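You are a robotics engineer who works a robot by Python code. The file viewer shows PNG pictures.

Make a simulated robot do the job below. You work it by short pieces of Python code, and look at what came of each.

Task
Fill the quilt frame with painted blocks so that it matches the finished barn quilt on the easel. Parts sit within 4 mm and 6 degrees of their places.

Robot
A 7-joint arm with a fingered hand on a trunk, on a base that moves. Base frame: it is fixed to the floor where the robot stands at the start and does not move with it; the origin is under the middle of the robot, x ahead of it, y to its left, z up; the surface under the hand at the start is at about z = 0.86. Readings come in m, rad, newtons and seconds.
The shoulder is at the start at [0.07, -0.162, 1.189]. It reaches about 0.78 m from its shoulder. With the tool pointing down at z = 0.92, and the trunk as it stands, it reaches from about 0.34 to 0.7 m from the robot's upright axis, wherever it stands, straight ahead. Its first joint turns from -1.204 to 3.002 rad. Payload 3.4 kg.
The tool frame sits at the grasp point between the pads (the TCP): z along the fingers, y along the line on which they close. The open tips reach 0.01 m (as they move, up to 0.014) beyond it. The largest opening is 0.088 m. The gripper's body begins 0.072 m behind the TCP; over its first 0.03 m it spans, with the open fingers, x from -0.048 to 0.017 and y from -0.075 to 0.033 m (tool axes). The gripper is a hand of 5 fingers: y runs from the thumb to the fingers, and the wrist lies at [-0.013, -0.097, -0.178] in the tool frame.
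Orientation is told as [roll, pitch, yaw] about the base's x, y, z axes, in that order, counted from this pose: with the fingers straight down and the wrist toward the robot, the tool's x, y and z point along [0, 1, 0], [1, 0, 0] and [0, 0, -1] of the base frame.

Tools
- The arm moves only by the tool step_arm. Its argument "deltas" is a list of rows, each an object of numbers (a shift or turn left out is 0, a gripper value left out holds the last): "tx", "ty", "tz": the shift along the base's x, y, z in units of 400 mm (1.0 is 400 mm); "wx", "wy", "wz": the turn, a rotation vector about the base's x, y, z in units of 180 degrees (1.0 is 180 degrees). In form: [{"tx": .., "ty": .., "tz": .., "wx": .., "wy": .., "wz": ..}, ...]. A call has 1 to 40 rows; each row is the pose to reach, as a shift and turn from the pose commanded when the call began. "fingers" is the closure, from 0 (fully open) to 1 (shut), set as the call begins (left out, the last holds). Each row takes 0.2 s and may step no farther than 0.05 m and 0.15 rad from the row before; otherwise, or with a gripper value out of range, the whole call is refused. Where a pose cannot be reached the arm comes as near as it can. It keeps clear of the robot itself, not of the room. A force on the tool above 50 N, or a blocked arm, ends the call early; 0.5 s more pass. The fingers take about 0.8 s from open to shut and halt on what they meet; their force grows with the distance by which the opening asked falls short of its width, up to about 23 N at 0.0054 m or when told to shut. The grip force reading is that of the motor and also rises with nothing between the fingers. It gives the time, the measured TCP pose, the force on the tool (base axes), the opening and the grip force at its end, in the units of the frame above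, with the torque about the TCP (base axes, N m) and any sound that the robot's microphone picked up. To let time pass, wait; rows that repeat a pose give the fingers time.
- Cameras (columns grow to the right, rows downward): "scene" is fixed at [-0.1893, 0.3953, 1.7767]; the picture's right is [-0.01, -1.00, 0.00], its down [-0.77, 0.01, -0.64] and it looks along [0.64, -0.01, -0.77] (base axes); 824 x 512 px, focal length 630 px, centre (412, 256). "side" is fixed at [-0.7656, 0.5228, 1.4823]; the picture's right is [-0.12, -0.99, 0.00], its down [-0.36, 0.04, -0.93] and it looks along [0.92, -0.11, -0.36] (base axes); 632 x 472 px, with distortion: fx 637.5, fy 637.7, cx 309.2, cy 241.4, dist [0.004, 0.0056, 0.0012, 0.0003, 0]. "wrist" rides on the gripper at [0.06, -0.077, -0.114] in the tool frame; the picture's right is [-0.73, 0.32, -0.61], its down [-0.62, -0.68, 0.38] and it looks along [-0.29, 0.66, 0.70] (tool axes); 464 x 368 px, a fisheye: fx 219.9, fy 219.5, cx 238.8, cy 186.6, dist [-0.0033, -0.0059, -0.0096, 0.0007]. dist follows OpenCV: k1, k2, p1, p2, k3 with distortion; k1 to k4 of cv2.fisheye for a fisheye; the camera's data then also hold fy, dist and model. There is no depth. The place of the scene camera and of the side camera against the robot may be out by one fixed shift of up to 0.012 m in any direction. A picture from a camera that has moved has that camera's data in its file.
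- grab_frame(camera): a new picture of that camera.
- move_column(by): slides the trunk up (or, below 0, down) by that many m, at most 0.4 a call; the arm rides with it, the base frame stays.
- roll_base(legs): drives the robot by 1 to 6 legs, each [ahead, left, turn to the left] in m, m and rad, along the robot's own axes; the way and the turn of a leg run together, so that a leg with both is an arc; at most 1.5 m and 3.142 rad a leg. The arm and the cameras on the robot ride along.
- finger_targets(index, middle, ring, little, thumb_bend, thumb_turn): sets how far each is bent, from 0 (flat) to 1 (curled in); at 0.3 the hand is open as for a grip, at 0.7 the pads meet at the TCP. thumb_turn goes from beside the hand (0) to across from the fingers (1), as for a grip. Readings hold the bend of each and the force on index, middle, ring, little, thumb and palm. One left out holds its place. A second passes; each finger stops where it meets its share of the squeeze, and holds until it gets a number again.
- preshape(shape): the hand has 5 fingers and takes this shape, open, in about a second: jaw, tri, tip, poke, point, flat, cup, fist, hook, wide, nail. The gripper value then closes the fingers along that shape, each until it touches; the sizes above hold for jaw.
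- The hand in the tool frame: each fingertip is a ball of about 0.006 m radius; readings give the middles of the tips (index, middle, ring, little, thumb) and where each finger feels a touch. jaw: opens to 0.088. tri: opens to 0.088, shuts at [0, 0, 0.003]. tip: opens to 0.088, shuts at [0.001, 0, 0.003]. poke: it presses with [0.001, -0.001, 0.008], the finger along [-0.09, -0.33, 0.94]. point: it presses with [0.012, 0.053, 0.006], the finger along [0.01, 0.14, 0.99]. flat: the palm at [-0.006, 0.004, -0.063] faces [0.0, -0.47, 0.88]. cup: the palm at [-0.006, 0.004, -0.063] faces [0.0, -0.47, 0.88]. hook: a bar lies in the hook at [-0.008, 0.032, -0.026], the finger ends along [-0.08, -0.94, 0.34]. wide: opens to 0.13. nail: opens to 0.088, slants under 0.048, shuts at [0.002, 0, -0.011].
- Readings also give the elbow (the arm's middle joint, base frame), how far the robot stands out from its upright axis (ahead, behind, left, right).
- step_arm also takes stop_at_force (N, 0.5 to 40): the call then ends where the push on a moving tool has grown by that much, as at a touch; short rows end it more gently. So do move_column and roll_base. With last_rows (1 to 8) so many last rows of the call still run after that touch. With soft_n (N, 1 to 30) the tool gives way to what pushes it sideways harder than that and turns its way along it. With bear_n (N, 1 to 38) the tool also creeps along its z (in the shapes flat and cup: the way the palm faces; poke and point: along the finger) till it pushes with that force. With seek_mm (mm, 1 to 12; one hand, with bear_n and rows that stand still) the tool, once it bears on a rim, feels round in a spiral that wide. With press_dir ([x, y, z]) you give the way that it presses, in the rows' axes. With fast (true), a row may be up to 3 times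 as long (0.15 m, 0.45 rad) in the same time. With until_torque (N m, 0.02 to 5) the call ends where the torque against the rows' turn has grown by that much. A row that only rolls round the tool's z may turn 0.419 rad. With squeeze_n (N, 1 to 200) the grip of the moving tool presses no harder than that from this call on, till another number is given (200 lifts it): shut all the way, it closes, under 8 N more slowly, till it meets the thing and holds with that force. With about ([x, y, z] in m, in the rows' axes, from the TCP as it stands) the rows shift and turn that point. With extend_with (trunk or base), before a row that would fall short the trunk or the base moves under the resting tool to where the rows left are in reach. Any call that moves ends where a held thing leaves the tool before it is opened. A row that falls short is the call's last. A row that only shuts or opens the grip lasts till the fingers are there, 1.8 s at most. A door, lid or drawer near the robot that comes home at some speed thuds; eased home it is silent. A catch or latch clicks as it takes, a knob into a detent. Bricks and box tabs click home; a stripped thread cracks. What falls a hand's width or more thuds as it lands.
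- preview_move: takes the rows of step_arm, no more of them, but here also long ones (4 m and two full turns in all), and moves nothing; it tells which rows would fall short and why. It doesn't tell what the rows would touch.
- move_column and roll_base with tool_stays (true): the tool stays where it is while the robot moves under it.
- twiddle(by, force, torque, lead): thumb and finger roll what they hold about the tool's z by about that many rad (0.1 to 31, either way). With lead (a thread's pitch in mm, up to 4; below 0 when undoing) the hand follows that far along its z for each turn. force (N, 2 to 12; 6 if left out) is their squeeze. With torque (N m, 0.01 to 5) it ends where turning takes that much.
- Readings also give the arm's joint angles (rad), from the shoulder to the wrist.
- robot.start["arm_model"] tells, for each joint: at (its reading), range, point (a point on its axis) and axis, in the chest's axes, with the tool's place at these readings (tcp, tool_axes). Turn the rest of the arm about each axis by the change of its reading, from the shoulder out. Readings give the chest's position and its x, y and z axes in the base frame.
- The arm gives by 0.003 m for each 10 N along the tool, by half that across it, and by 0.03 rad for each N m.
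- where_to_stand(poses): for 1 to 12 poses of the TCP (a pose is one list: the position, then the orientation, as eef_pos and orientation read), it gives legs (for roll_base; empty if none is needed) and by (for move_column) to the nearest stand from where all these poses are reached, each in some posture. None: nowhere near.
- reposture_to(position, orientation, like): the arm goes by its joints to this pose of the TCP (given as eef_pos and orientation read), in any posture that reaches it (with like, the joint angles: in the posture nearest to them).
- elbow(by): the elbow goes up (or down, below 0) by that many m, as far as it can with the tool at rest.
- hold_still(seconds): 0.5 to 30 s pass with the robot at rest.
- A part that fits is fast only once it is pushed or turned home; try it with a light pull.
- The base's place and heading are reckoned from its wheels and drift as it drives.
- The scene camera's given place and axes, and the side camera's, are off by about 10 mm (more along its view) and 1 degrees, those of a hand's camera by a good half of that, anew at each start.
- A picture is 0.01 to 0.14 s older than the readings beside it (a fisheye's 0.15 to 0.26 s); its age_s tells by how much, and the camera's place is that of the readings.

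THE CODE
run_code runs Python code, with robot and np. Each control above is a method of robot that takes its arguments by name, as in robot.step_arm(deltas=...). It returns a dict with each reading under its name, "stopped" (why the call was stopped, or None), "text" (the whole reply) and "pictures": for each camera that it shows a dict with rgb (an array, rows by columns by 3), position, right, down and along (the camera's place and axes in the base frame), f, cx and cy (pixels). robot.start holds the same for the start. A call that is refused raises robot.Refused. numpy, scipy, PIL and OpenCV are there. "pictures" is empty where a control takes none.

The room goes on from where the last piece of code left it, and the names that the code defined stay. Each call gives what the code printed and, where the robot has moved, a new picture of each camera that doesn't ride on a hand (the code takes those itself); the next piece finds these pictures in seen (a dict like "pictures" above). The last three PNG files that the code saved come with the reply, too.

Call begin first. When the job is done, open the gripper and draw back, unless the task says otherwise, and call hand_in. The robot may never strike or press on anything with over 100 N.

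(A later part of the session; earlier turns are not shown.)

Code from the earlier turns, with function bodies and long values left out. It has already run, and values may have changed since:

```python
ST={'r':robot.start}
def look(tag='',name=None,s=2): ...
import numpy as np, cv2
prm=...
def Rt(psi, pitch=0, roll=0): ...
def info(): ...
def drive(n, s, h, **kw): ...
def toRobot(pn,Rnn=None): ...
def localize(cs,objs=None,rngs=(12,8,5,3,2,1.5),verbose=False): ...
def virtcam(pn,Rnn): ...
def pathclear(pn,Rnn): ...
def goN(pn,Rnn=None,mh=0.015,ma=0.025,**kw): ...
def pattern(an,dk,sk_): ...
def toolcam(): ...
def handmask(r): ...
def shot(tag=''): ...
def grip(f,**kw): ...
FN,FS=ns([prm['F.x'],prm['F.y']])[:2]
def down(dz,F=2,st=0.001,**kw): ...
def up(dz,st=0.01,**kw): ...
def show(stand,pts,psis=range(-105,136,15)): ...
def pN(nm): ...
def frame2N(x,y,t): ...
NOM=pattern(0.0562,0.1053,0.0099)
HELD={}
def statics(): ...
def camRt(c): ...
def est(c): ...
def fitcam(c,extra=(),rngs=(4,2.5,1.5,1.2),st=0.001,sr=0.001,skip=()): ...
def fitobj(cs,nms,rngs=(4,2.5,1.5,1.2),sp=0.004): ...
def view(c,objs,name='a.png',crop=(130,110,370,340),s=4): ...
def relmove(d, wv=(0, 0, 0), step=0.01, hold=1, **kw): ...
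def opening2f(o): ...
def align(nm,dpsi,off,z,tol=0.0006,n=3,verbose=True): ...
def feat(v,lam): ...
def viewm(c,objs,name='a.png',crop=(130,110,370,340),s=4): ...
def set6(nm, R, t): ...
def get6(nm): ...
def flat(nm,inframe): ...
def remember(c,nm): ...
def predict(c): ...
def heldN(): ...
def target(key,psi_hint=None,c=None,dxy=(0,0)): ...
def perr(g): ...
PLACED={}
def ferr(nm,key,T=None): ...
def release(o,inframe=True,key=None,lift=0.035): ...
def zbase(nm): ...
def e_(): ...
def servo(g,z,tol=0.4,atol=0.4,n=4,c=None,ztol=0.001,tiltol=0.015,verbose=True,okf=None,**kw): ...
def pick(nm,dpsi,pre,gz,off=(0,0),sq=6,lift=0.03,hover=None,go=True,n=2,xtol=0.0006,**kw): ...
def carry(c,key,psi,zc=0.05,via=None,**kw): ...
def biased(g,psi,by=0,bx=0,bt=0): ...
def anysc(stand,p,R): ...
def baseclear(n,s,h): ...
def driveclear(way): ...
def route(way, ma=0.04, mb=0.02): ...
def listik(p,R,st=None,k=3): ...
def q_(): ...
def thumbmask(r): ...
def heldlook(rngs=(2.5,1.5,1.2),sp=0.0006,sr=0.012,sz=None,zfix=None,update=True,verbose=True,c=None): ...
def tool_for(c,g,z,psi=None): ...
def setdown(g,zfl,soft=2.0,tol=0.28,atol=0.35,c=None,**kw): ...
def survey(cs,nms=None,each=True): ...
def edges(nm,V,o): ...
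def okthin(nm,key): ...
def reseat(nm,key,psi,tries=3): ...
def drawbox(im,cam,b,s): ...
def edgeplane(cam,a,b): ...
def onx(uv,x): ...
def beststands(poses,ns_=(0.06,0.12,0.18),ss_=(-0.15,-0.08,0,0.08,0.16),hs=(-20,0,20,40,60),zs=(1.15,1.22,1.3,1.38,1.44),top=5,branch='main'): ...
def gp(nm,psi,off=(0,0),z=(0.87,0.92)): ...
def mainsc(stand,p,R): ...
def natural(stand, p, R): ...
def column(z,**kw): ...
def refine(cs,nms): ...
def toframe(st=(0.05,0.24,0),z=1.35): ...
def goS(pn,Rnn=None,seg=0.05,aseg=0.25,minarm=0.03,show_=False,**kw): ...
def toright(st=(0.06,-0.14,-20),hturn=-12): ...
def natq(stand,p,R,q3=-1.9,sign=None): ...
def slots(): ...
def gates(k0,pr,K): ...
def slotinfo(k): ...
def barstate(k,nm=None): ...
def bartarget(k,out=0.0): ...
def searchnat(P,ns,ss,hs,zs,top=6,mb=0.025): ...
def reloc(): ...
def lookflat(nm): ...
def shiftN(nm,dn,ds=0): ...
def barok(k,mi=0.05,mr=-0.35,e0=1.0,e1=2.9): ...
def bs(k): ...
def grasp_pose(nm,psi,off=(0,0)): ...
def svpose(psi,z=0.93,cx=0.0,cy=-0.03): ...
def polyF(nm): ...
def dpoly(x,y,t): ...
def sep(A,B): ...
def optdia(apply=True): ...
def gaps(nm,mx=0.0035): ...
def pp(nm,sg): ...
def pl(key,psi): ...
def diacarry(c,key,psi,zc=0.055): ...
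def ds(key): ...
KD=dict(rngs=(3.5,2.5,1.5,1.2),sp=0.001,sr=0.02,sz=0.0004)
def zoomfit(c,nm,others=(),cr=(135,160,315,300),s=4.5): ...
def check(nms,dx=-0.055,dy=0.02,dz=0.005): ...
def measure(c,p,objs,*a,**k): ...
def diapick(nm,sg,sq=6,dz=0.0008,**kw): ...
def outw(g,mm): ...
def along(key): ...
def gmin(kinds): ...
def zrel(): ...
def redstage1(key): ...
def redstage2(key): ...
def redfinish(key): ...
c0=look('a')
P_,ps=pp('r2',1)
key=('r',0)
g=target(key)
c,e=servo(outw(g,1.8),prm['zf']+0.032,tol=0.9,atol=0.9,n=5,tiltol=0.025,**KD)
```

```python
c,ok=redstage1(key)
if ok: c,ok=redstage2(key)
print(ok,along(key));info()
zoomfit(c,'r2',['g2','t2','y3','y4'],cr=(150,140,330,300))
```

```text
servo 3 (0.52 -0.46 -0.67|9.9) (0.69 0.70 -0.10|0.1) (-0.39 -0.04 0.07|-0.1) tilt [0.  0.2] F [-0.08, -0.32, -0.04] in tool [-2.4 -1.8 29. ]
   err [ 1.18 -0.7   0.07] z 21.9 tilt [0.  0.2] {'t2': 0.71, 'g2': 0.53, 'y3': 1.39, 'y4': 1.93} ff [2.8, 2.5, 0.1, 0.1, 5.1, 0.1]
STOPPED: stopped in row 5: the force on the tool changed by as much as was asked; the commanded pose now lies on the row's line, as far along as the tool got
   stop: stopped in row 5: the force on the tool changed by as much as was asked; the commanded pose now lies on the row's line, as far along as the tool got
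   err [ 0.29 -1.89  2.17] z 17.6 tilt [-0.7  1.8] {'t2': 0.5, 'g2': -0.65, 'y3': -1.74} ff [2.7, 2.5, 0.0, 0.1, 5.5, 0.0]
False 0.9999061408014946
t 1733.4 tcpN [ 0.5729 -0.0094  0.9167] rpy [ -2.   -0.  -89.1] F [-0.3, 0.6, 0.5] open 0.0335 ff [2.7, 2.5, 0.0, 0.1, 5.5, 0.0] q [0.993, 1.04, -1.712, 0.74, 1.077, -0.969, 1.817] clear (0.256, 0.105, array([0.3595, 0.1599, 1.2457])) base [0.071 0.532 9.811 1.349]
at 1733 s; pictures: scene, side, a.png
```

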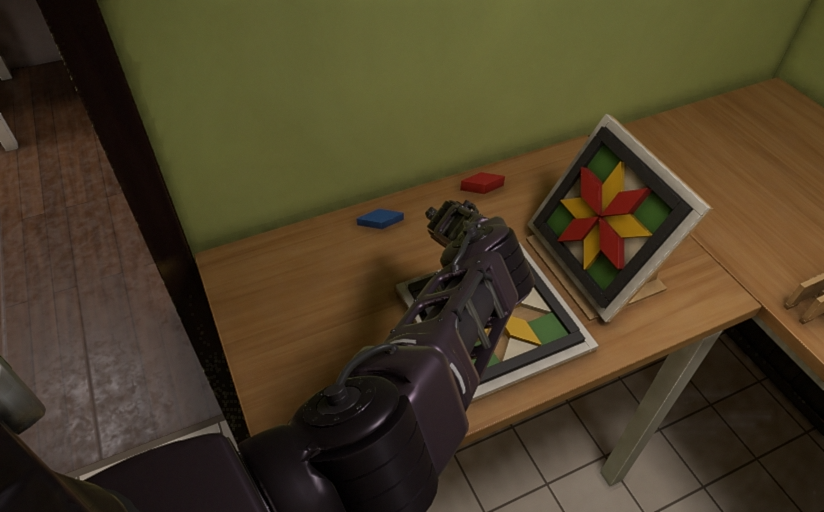

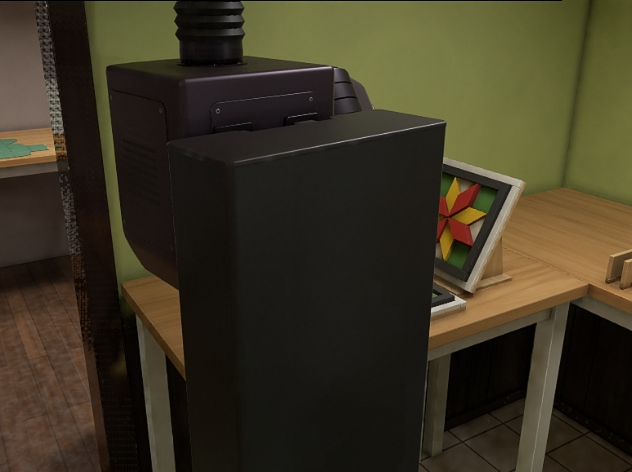

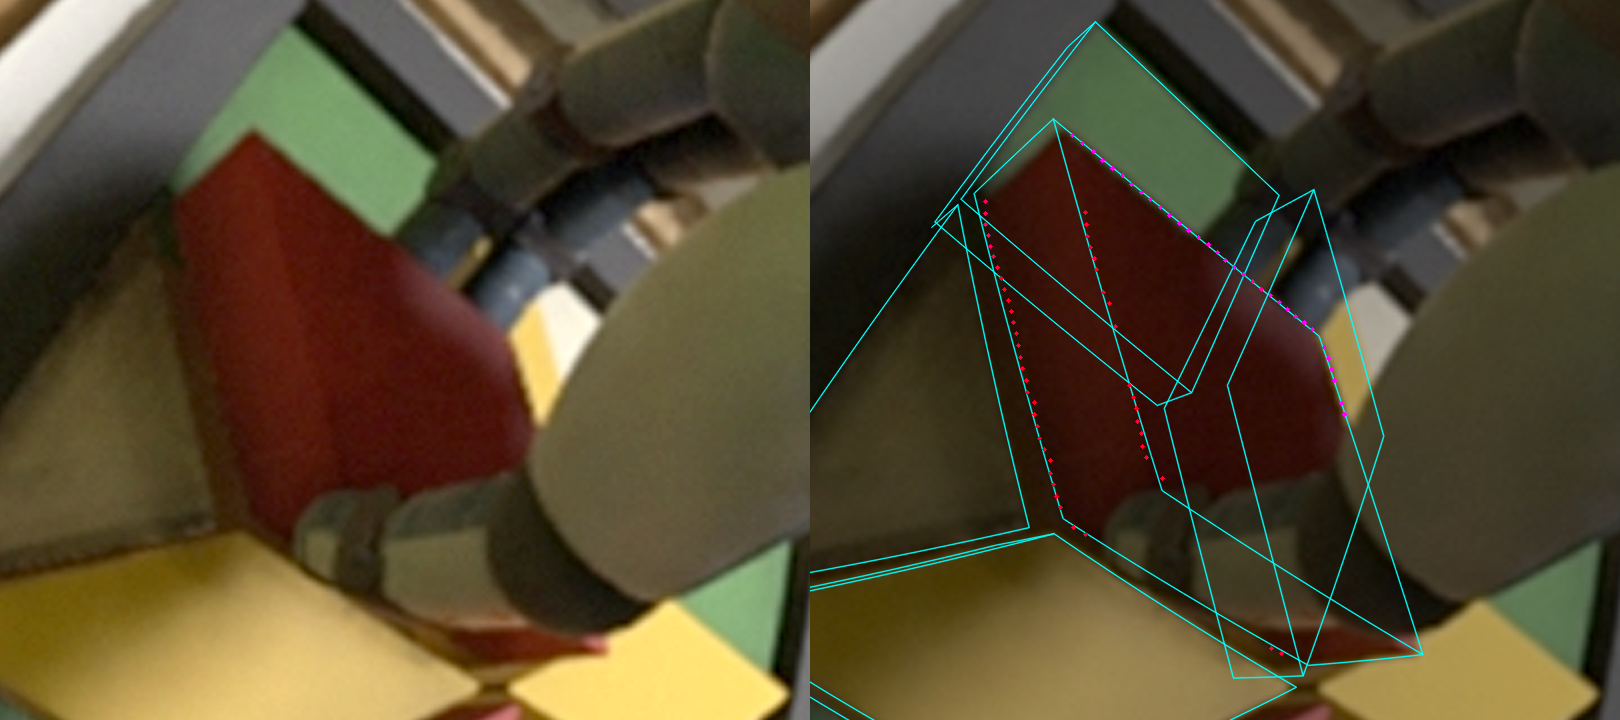

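```python
up(0.005,0.002);c=heldlook(rngs=(5,3.5,2.5,1.5,1.2),sp=0.002,sr=0.04,sz=0.001);ds(key)
def side(g,mm): return g+[-mm*1e-3*np.sin(np.radians(g[2])),mm*1e-3*np.cos(np.radians(g[2])),0]
def redstage1(key,lat=0.0,z1=0.0213):
    g=side(target(key),lat)
    c,e=servo(outw(g,1.8),prm['zf']+z1,n=14,tiltol=0.015,ztol=0.0008,okf=lambda:gmin('y')>1.3-abs(lat) and abs(perr(g)[2])<0.6 and gmin('r')>1.5 and 1.0<along(key)<2.5,**KD);ds(key)
    r=down((zrel()-16.5)*1e-3,1.5,0.0015);print('   stop:',r['stopped']);c=heldlook(verbose=False,**KD);ds(key)
    return c,zrel()<17.6 and gmin('y')>-0.2 and not r['stopped']
c,ok=redstage1(key,0.3);print(ok)
zoomfit(c,'r2',['g2','t2','y3','y4'],cr=(150,140,330,300))
```

```text
held r2 cam 715 0.21 obj 88 0.24 slip(tool) [-0.2  0.3  0. ] [-0.5 -0.9  0.2] in tool [-3.9 -0.8 28.9] pose [  0.5674  -0.0069 -20.588 ] z 0.8936 tilt [-1.5  2.4] ff [2.7, 2.6, 0.0, 0.1, 5.4, 0.0] open 0.0335
   err [ 0.17 -1.6   2.04] z 23.2 tilt [-1.5  2.4] {'t2': 0.52, 'g2': -0.33, 'y3': -1.49, 'y4': 3.37} ff [2.7, 2.6, 0.0, 0.1, 5.4, 0.0]
  servo 2 (-2.36 -1.32 2.47|1.8) (0.27 0.29 0.10|0.5) tilt [-0.1 -0. ] F [-0.3, -0.22, -0.13] in tool [-4.7 -0.6 28.9]
   err [ 2.05 -0.12  0.1 ] z 21.8 tilt [-0.1 -0. ] {'t2': -0.34, 'g2': 1.14, 'y3': 2.38, 'y4': 1.39} ff [2.5, 3.1, 0.0, 0.1, 5.6, 0.0]
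   stop: None
   err [ 0.89 -0.41  0.03] z 15.9 tilt [-0.2  0. ] {'t2': 0.73, 'g2': 0.8, 'y3': 1.41, 'y4': 1.61} ff [2.5, 3.0, 0.0, 0.1, 5.6, 0.1]
True
at 1739 s; pictures: scene, side, a.png
```

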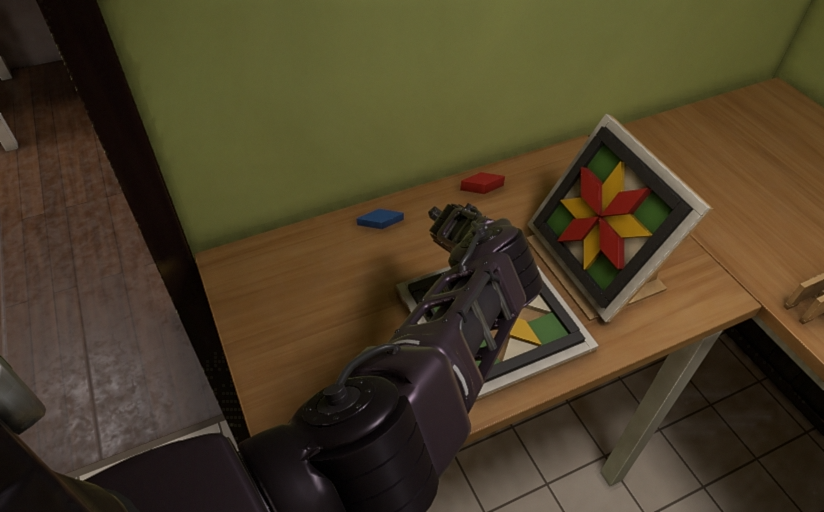

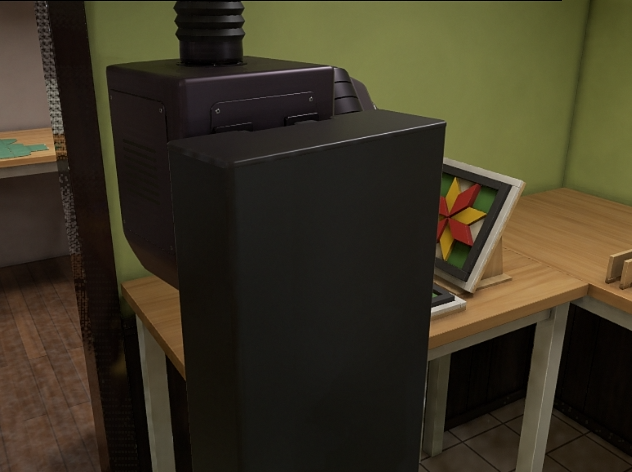

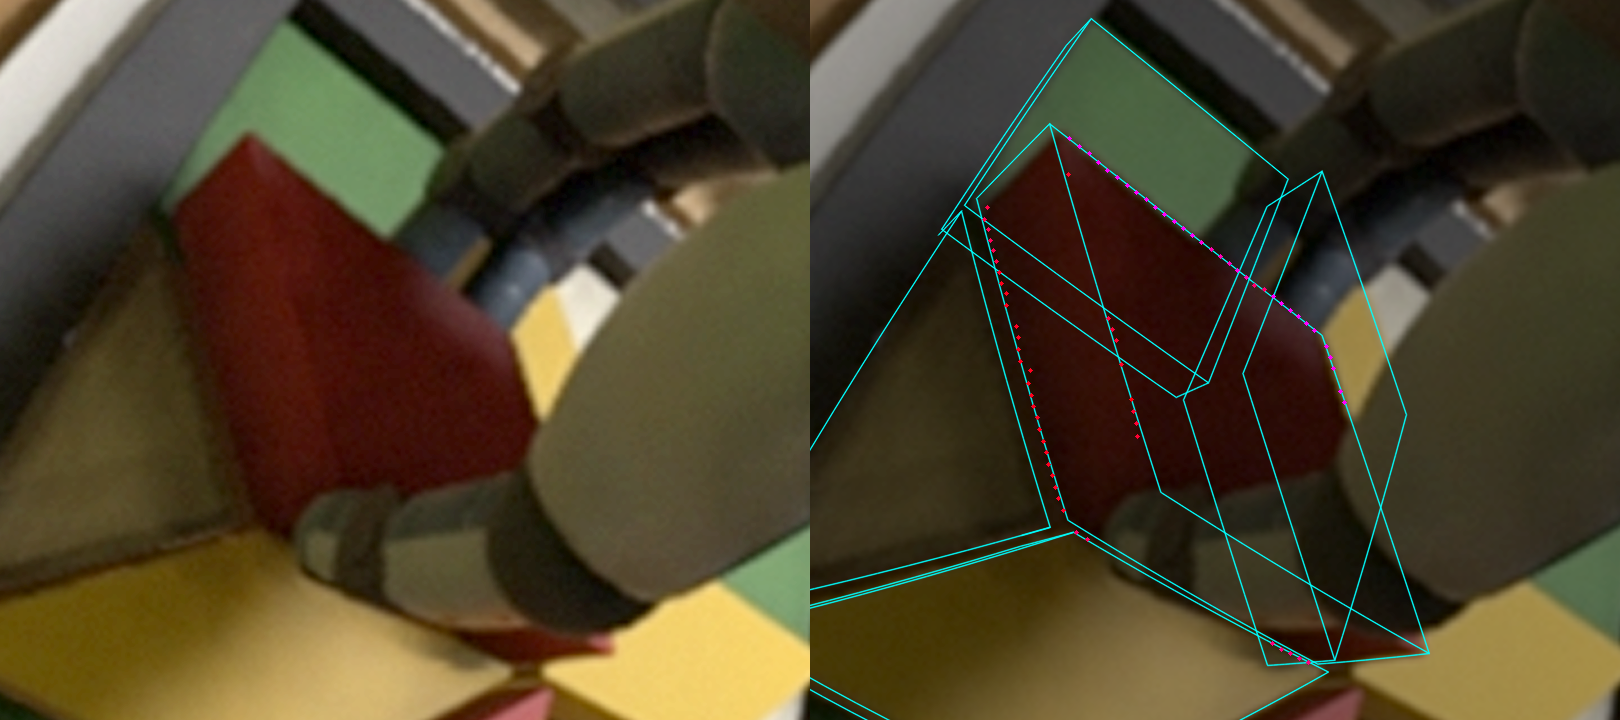

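```python
c,ok=redstage2(key);print(ok,along(key))
if ok:
    c2=redfinish(key)
    c3=check(['r2','g2','t2','y3','y4'],dx=-0.055,dy=0.02)
    optdia()
else: zoomfit(c,'r2',['g2','t2','y3','y4'],cr=(150,140,330,300))
```

```text
servo 3 (1.31 -0.63 0.03|2.4) (-0.37 -0.76 -0.03|-0.0) (0.53 -0.28 -0.01|-0.4) tilt [0.1 0.1] F [-0.01, 0.07, 0.04] in tool [-4.7 -0.5 29. ]
   err [ 0.16 -0.12 -0.01] z 13.1 tilt [0.1 0.1] {'t2': 1.07, 'g2': 1.05, 'y1': 3.36, 'y2': 3.28, 'y3': 1.13, 'y4': 1.28, 'r1': 3.21} ff [2.6, 3.1, 0.1, 0.0, 5.5, 0.1]
   stop: None
   err [ 0.39  0.18 -0.16] z 8.1 tilt [ 0.  -0.1] {'t2': 0.68, 'g2': 1.23, 'y3': 1.62, 'y4': 0.85, 'r1': 3.11} ff [2.6, 2.8, 0.0, 0.0, 5.4, 0.0]
True 0.28540537007299144
   stop: None
   err [-0.79  0.57  0.09] z 2.9 tilt [-0.1  0.2] {'t2': 1.19, 'g2': 1.83, 'y1': 3.1, 'y2': 2.3, 'y3': 0.87, 'y4': 0.67, 'r1': 2.39} ff [1.3, 1.3, 0.1, 0.0, 2.5, 0.0]
  released ff [0.0, 0.0, 0.0, 0.0, 0.0, 0.1] open 0.0456
  shift on release [1.57 0.07 0.46] after lift [1.17 0.06 0.35] 47 0.12
  error [0.39 0.64 0.44]
{'t2': 0.02, 'g2': 2.11, 'y2': 3.36, 'y3': 1.47, 'y4': 0.89, 'r1': 2.99} vs nominal [1.11 0.55 0.36]
   [ 0.96  1.32 -1.68  1.16  0.95 -1.02  2.02] (0.254, 0.096, array([0.3019, 0.1091, 1.2857]))
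r2 ('r', 0) [-0.05  0.69  0.21] sd [0.22 0.11]
g2 ('g', 3) [ 0.62 -0.05  0.24] sd [0.26 0.22]
t2 ('t', 0) [ 0.68  0.82 -0.21] sd [0.31 0.66]
y3 ('y', 3) [-0.85 -0.76 -0.36] sd [0.3  0.29]
y4 ('y', 0) [ 0.23  1.3  -0.07] sd [0.19 0.24]
{'t2': 1.44, 'g2': 2.51, 'y2': 3.0, 'y3': 2.97, 'y4': 1.98, 'r1': 2.56}
min gap 0.87 before 0.07
('r', 2) vs nominal [-0.08 -0.44  0.2 ] {'g4': 0.87, 't3': 0.95, 'y1': 0.9, 'y2': 0.97, 'r2': 2.28}
('r', 3) vs nominal [-0.26 -0.48 -0.39] {'g3': 1.28, 't4': 1.1, 'y1': 1.12, 'y2': 2.4, 'y3': 1.27, 'r1': 2.06}
at 1753 s; pictures: scene, side, a.png
```

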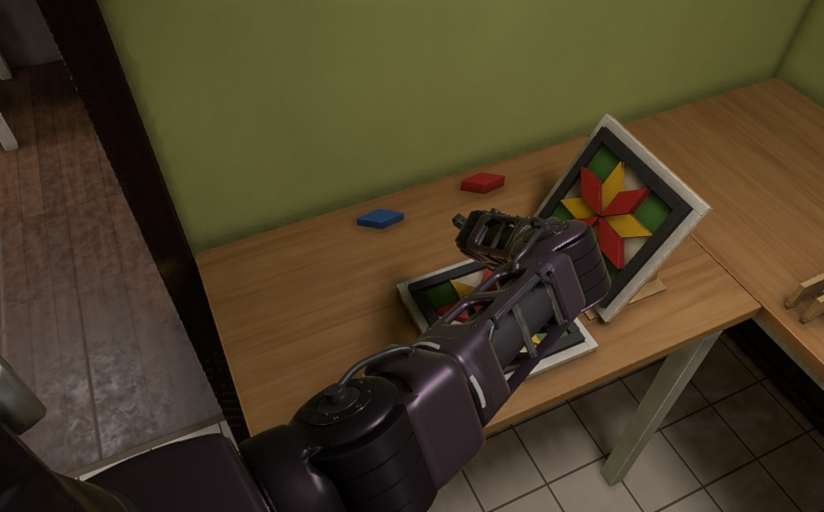

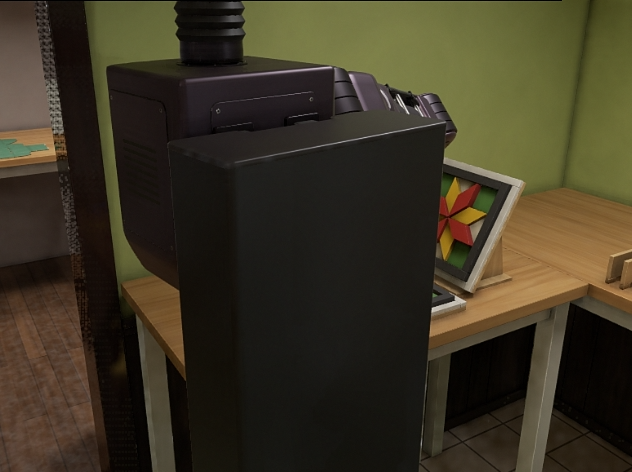

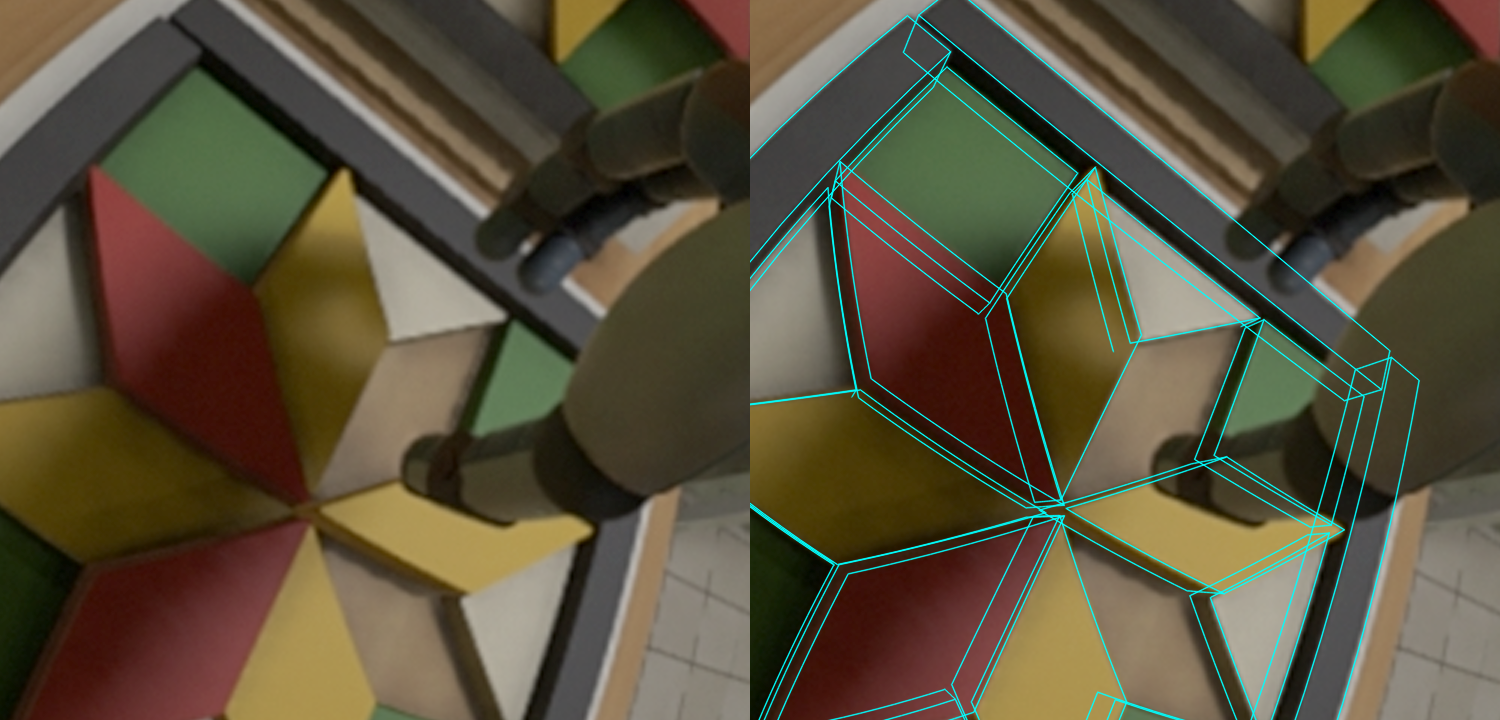

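```python
SV=[c3]
for pos,psi in(((FN-0.10,FS-0.01,0.935),-90),((FN-0.075,FS+0.01,0.935),-60)):
    goS(pos,Rt(psi));SV.append(look('sv'));fitcam(SV[-1])
survey(SV,each=False);optdia()
view(SV[1],list(PLACED),crop=(80,110,330,350),s=3)
goS((0.5,0.2,0.97),Rt(-50));goS((0.52,0.36,0.97),Rt(-5))
route([(0.055,0.53,10),(0.055,0.4,10),(0.055,0.4,0)]);c0=reloc()
P_,ps=pp('r3',1);goS((*P_[0][0][:2],0.945),Rt(ps));
c=look('b');refine([c0,c],['r3'])
c=diapick('r3',1,dz=0.0012,lift=0.05);info()
```

```text
Traceback (most recent call last):
  File "code176", line 3, in <module>
    goS(pos,Rt(psi));SV.append(look('sv'));fitcam(SV[-1])
    ~~~^^^^^^^^^^^^^
  File "code84", line 3, in goS
    p0,Ra=tcpN();Rnn=Ra if Rnn is None else Rnn;wv=Rot.from_matrix(Rnn@Ra.T).as_rotvec();d=np.asarray(pn)-p0
          ~~~~^^
  File "code19", line 8, in tcpN
    p,R=tcpW();return Rn@p,Rn@R
        ~~~~^^
  File "code19", line 6, in tcpW
    Rs,ts=curT();return Rs@pos()+ts,Rs@rot()
                           ~~~^^
TypeError: 'tuple' object is not callable
at 1753 s; pictures: none, as the robot has not moved
```

```python
def pos(): return np.array(ST['r']['eef_pos'],float)
SV=[c3]
for pt_,psi_ in(((FN-0.10,FS-0.01,0.935),-90),((FN-0.075,FS+0.01,0.935),-60)):
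    goS(pt_,Rt(psi_));SV.append(look('sv'));fitcam(SV[-1])
survey(SV,each=False);optdia()
view(SV[1],list(PLACED),crop=(80,110,330,350),s=3)
goS((0.5,0.2,0.97),Rt(-50));goS((0.52,0.36,0.97),Rt(-5))
route([(0.055,0.53,10),(0.055,0.4,10),(0.055,0.4,0)]);c0=reloc()
P_,ps=pp('r3',1);goS((*P_[0][0][:2],0.945),Rt(ps));
c=look('b');refine([c0,c],['r3'])
c=diapick('r3',1,dz=0.0012,lift=0.05);info()
```

```text
[ 0.82  1.55 -1.73  1.62  0.73 -1.02  2.38] (0.28, 0.125, array([0.2415, 0.0818, 1.321 ]))
   [ 0.78  1.59 -1.73  1.68  0.43 -0.78  2.18] (0.284, 0.144, array([0.2321, 0.079 , 1.3288]))
g1 ('g', 0) [ 0.11  0.68 -0.61] sd [0.17 0.19]
t1 ('t', 1) [0.69 0.94 0.06] sd [0.17 0.26]
t2 ('t', 0) [ 0.6   1.34 -0.18] sd [0.31 0.63]
g2 ('g', 3) [0.59 0.24 0.03] sd [0.19 0.18]
g3 ('g', 2) [-0.15 -0.1   0.41] sd [0.19 0.26]
g4 ('g', 1) [-0.53 -0.06  0.02] sd [0.12 0.17]
t3 ('t', 2) [-0.01  1.27  0.31] sd [0.13 0.17]
t4 ('t', 3) [-1.    0.28 -0.48] sd [0.19 0.19]
k1 ('k', 0) [ 0.29  0.67 -0.09] sd [0.2  0.41]
k2 ('k', 1) [-1.4   0.85 -0.71] sd [0.18 0.21]
k3 ('k', 2) [-0.43  1.74  0.  ] sd [0.3  0.64]
k4 ('k', 3) [-1.13  0.39 -0.4 ] sd [0.28 0.17]
y1 ('y', 2) [ 0.29  1.02 -1.42] sd [0.15 0.19]
y2 ('y', 1) [ 0.49 -0.27 -0.56] sd [0.12 0.16]
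y3 ('y', 3) [-1.3  -0.26 -0.18] sd [0.16 0.19]
y4 ('y', 0) [-0.59  1.31 -0.15] sd [0.18 0.21]
r1 ('r', 1) [-0.97  1.03 -0.03] sd [0.11 0.16]
r2 ('r', 0) [-0.1   1.16  0.14] sd [0.19 0.14]
min gap 0.95 before 0.14
('r', 2) vs nominal [ 0.19  0.44 -0.3 ] {'g4': 1.1, 't3': 0.95, 'y1': 1.12, 'y2': 1.0, 'r2': 2.25}
('r', 3) vs nominal [-0.55  0.03 -0.31] {'g3': 1.01, 't4': 0.99, 'y1': 1.04, 'y2': 2.36, 'y3': 1.02, 'r1': 2.14}
   [ 0.87  1.39 -1.57  2.05  0.45 -1.3   2.11] (0.376, 0.321, array([0.2829, 0.0998, 1.2939]))
   [ 0.94  1.16 -1.64  2.15  0.27 -1.16  1.65] (0.374, 0.332, array([0.3339, 0.1366, 1.258 ]))
route clearance 0.267 0.044 tcp z 0.968
stand 90 [np.float64(0.0056), np.float64(0.031), np.float64(0.0587)] med 0.22 n 678 inl 0.89
t 1773.6 tcpN [0.4657 0.156  0.9686] rpy [ -0.2   0.2 -15. ] F [0.0, -0.2, -0.3] open 0.0456 ff [0.0, 0.0, 0.0, 0.0, 0.1, 0.0] q [0.939, 1.166, -1.639, 2.154, 0.272, -1.157, 1.655] clear (0.275, 0.281, array([ 0.2424, -0.0324,  1.2576])) base [0.056 0.402 0.132 1.347]
   [ 0.97  0.98 -1.73  2.1   0.23 -0.94  1.33] (0.269, 0.374, array([ 0.2821, -0.0011,  1.2333]))
refine 0.22 {'r3': [-0.3, 0.3, 0.1]}
  aligned [-0.6 -1.   0.8] [ 0.  -0.4 -0. ]
  at grasp 1 [-0.2  0.2  0.2] ff [0.0, 0.0, 0.0, 0.1, 0.0, 0.0]
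  closed 0.0329 [2.7, 2.9, 0.0, 0.0, 5.6, 0.0] moved [-1.4 -0.4  0.1] 61 0.29 touch [[0.0068, 0.0179, 0.0042], [-0.0078, 0.018, 0.0033], None, None, [0.0002, -0.0212, 0.0024]]
held r3 cam 469 0.23 obj 91 0.21 slip(tool) [0.4 0.1 0.2] [0.4 0.6 0.2] in tool [-4.  -1.  28.6] pose [ 0.4657  0.2523 82.9763] z 0.9074 tilt [ 0.5 -0.4] ff [2.5, 3.0, 0.0, 0.0, 5.4, 0.0] open 0.0335
t 1789.5 tcpN [0.4646 0.2573 0.9358] rpy [ 0.1  0.4 15.9] F [-0.7, -0.6, 0.1] open 0.0335 ff [2.5, 3.0, 0.0, 0.0, 5.4, 0.0] q [0.944, 0.974, -1.721, 2.063, 0.23, -0.916, 1.325] clear (0.269, 0.372, array([0.2823, 0.0012, 1.2303])) base [0.056 0.402 0.161 1.35 ]
at 1790 s; pictures: scene, side, a.png
```

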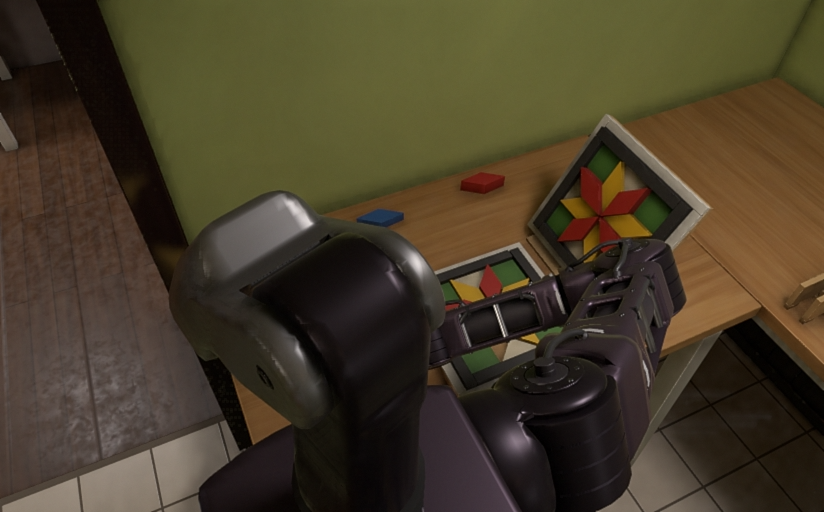

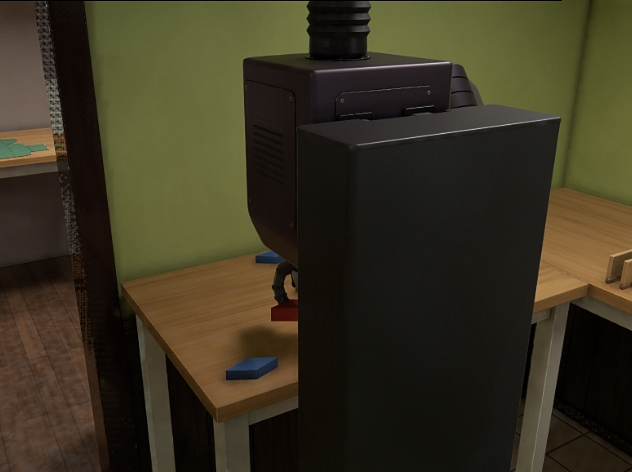

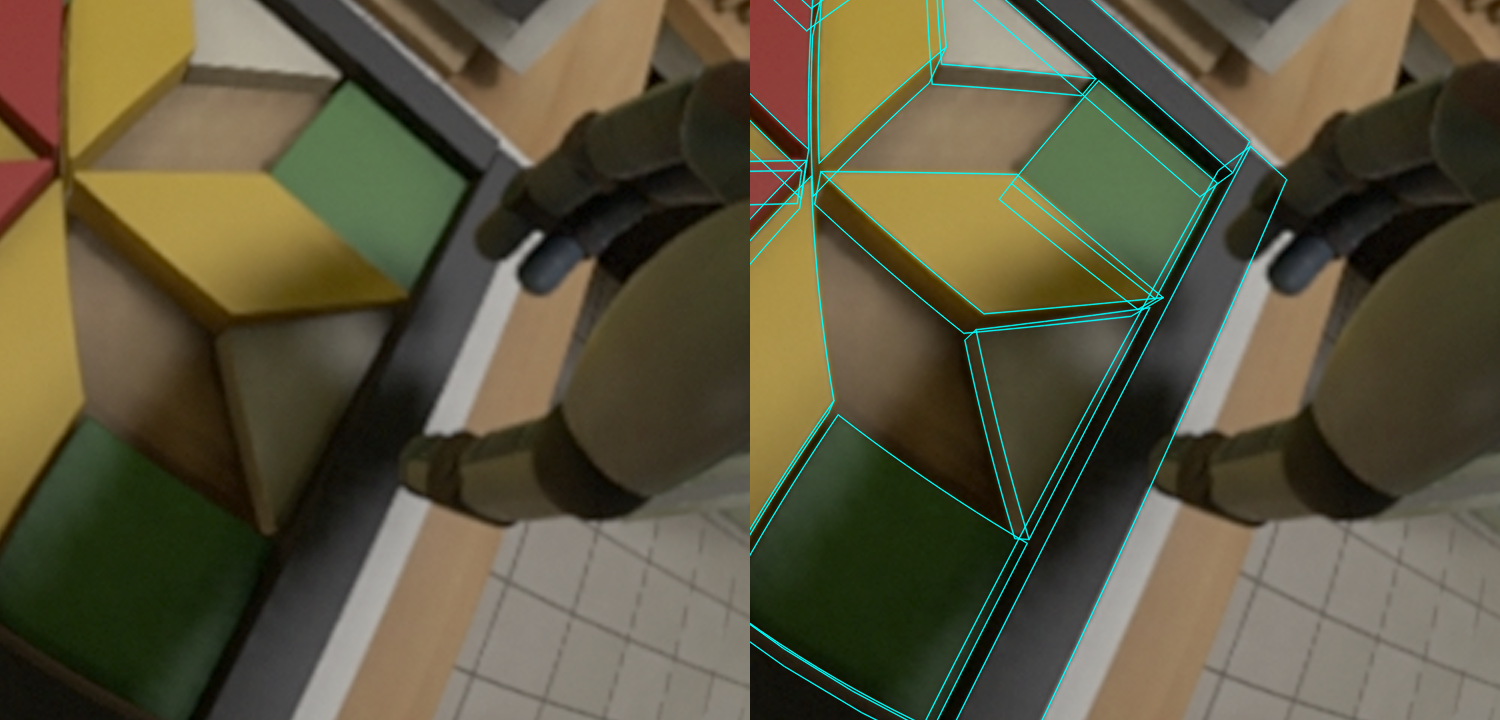

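```python
key=('r',2)
goS((0.53,0.10,0.96),Rt(-30))
route([(0.055,0.56,0),(0.06,0.56,0),(0.06,0.56,8)]);c=reloc();c=heldlook(**KD)
c=diacarry(c,key,-90)
g=target(key)
c,e=servo(outw(g,1.8),prm['zf']+0.033,tol=0.9,atol=0.9,n=5,tiltol=0.025,**KD);ds(key);print(along(key));info()
zoomfit(c,'r3',['g4','t3','y1','y2'],cr=(150,140,330,300))
```

```text
[ 0.99  1.09 -1.58  1.84  0.44 -1.12  1.68] (0.272, 0.223, array([ 0.2648, -0.0203,  1.2543]))
route clearance 0.205 0.049 tcp z 0.961
stand 93 [np.float64(0.0064), np.float64(0.0333), np.float64(0.0595)] med 0.232 n 350 inl 0.95
t 1798.7 tcpN [0.5752 0.3241 0.9605] rpy [ -0.1  -0.1 -22.4] F [-0.2, 0.7, -0.9] open 0.0335 ff [2.3, 3.6, 0.0, 0.0, 5.9, 0.0] q [0.991, 1.093, -1.578, 1.845, 0.435, -1.126, 1.679] clear (0.371, 0.277, array([0.3287, 0.1712, 1.2558])) base [0.066 0.561 7.682 1.348]
held r3 cam 345 0.23 obj 77 0.08 slip(tool) [-0.4 -0.1  0.1] [-0.4  0.1  0. ] in tool [-4.3 -1.1 28.7] pose [ 0.5726  0.3202 44.7168] z 0.9316 tilt [-0.2 -0.6] ff [2.3, 3.6, 0.0, 0.0, 6.0, 0.0] open 0.0335
   [ 0.78  1.4  -1.43  1.42  0.83 -1.15  2.1 ] (0.306, 0.152, array([0.2546, 0.1208, 1.2907]))
stand 93 [np.float64(0.0058), np.float64(0.033), np.float64(0.0618)] med 0.154 n 1111 inl 0.93
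t 1806.3 tcpN [0.4757 0.0308 0.9531] rpy [ -0.3   0.4 -89.5] F [0.4, 0.0, 0.1] open 0.0339 ff [2.0, 3.5, 0.1, 0.0, 5.4, 0.0] q [0.778, 1.395, -1.431, 1.421, 0.826, -1.15, 2.1] clear (0.306, 0.152, array([0.2539, 0.1201, 1.2904])) base [0.064 0.56  7.819 1.347]
held r3 cam 1100 0.15 obj 68 0.11 slip(tool) [-0.1 -0.  -0.2] [-0.  -0.4 -0.5] in tool [-4.5 -1.1 28.4] pose [  0.4703   0.0337 -21.8447] z 0.9241 tilt [-0.1  0.4] ff [2.0, 3.4, 0.1, 0.1, 5.6, 0.0] open 0.0339
  servo 3 (0.81 -2.14 0.83|20.7) (-0.91 -0.22 -0.31|0.7) (0.61 0.33 -0.32|-0.2) tilt [ 0.3 -0.2] F [0.08, -0.1, -0.5] in tool [-4.9 -1.2 28.4]
   err [-1.05  1.03 -0.32] z 32.8 tilt [ 0.3 -0.2] {'g4': -0.19, 't3': 0.89, 'y1': 2.18, 'y2': 0.99, 'r1': 3.16, 'r2': 2.56} ff [1.9, 3.8, 0.0, 0.0, 5.7, 0.0]
1.3696493074388052
t 1810.0 tcpN [0.474  0.0339 0.9319] rpy [  0.7   0.7 -90.4] F [-0.1, 0.5, -0.1] open 0.0334 ff [1.9, 3.8, 0.0, 0.0, 5.7, 0.0] q [0.812, 1.356, -1.531, 1.375, 0.822, -1.091, 2.169] clear (0.299, 0.15, array([0.262 , 0.1252, 1.2844])) base [0.064 0.56  7.819 1.349]
at 1810 s; pictures: scene, side, a.png
```

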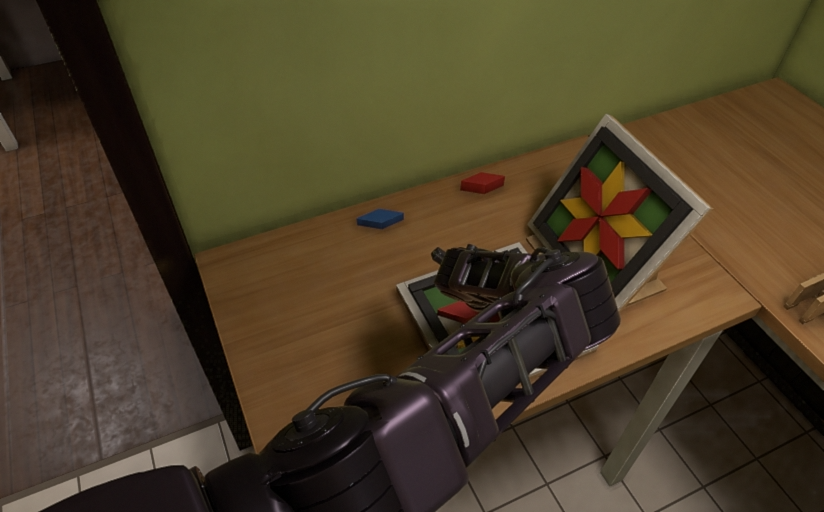

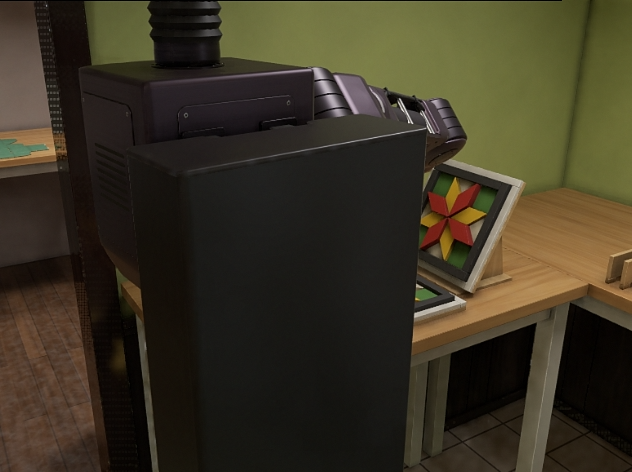

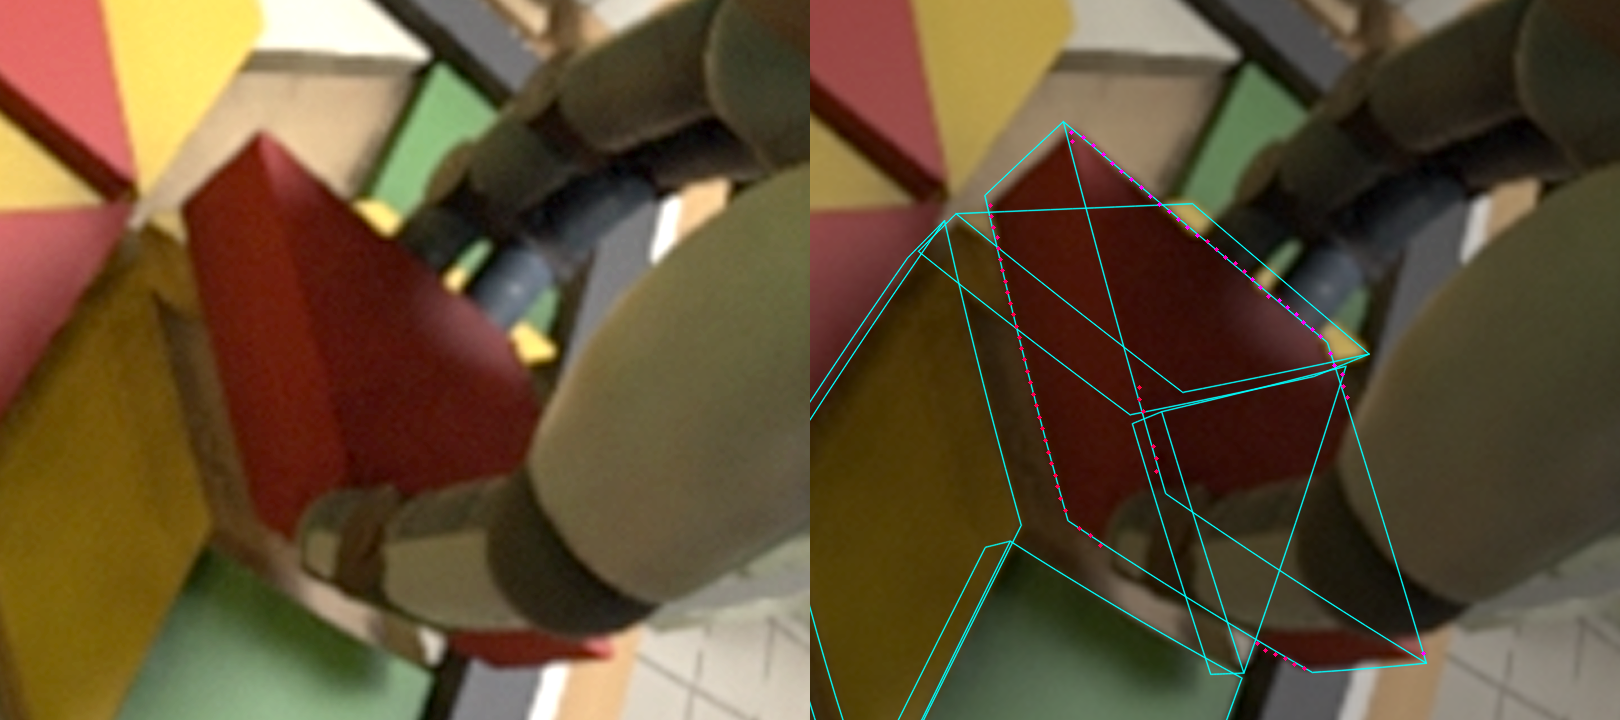

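```python
def redinsert(key):
    for i in range(3):
        c,ok=redstage1(key)
        if ok: break
        up(0.004,0.002);c=heldlook(rngs=(5,3.5,2.5,1.5,1.2),sp=0.002,sr=0.04,sz=0.001)
        if np.abs([prm[HELD['nm']+'.rx'],prm[HELD['nm']+'.ry']]).max()>0.07: return c,False
    if not ok: return c,False
    return redstage2(key)
c,ok=redinsert(key);print(ok,along(key));info()
zoomfit(c,'r3',['g4','t3','y1','y2'],cr=(150,140,330,300))
```

```text
servo 6 (0.60 0.36 -0.45|11.6) (1.02 -0.71 -0.30|-0.4) (0.62 -0.05 0.25|-0.0) (0.36 0.38 0.25|0.3) (0.47 0.38 0.32|0.3) (-0.29 0.63 0.04|-0.4) tilt [-0.2  0.1] F [-0.12, 0.12, -0.15] in tool [-3.9 -1.  28.5]
   err [-1.95  1.33  0.04] z 20.9 tilt [-0.2  0.1] {'g4': -0.2, 't3': 0.52, 'y1': 2.43, 'y2': 1.42, 'r2': 2.67} ff [2.5, 3.8, 0.0, 0.0, 6.1, 0.1]
   stop: None
   err [-2.66  0.9   0.02] z 17.6 tilt [-0.1  0.2] {'g4': 0.22, 't3': -0.29, 'y1': 2.0, 'y2': 2.24, 'r2': 3.49} ff [2.5, 3.7, 0.0, 0.0, 6.1, 0.1]
  servo 2 (-2.93 1.13 0.03|4.2) (-0.38 0.06 -0.04|-0.6) tilt [-0.1  0.1] F [0.02, 0.24, -0.07] in tool [-4.  -1.1 28.4]
   err [-0.01 -0.09 -0.04] z 12.9 tilt [-0.1  0.1] {'g4': 1.16, 't3': 0.88, 'y1': 1.03, 'y2': 1.07, 'y3': 3.09, 'r1': 2.94, 'r2': 2.36} ff [2.5, 3.7, 0.0, 0.0, 6.1, 0.0]
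   stop: None
   err [ 0.5  -0.17 -0.09] z 7.7 tilt [-0.2  0.1] {'g4': 1.2, 't3': 1.18, 'y1': 0.98, 'y2': 0.75, 'y3': 2.98, 'y4': 3.3, 'r1': 2.67, 'r2': 2.09} ff [2.5, 3.7, 0.0, 0.0, 6.1, 0.1]
True -0.5244556300865759
t 1821.0 tcpN [0.4759 0.0326 0.9062] rpy [ -0.    0.3 -89.8] F [0.3, -0.5, 0.1] open 0.0341 ff [2.5, 3.7, 0.0, 0.0, 6.1, 0.1] q [0.771, 1.288, -1.539, 1.281, 0.808, -1.044, 2.169] clear (0.287, 0.14, array([0.272 , 0.1337, 1.2673])) base [0.064 0.56  7.819 1.349]
at 1821 s; pictures: scene, side, a.png
```

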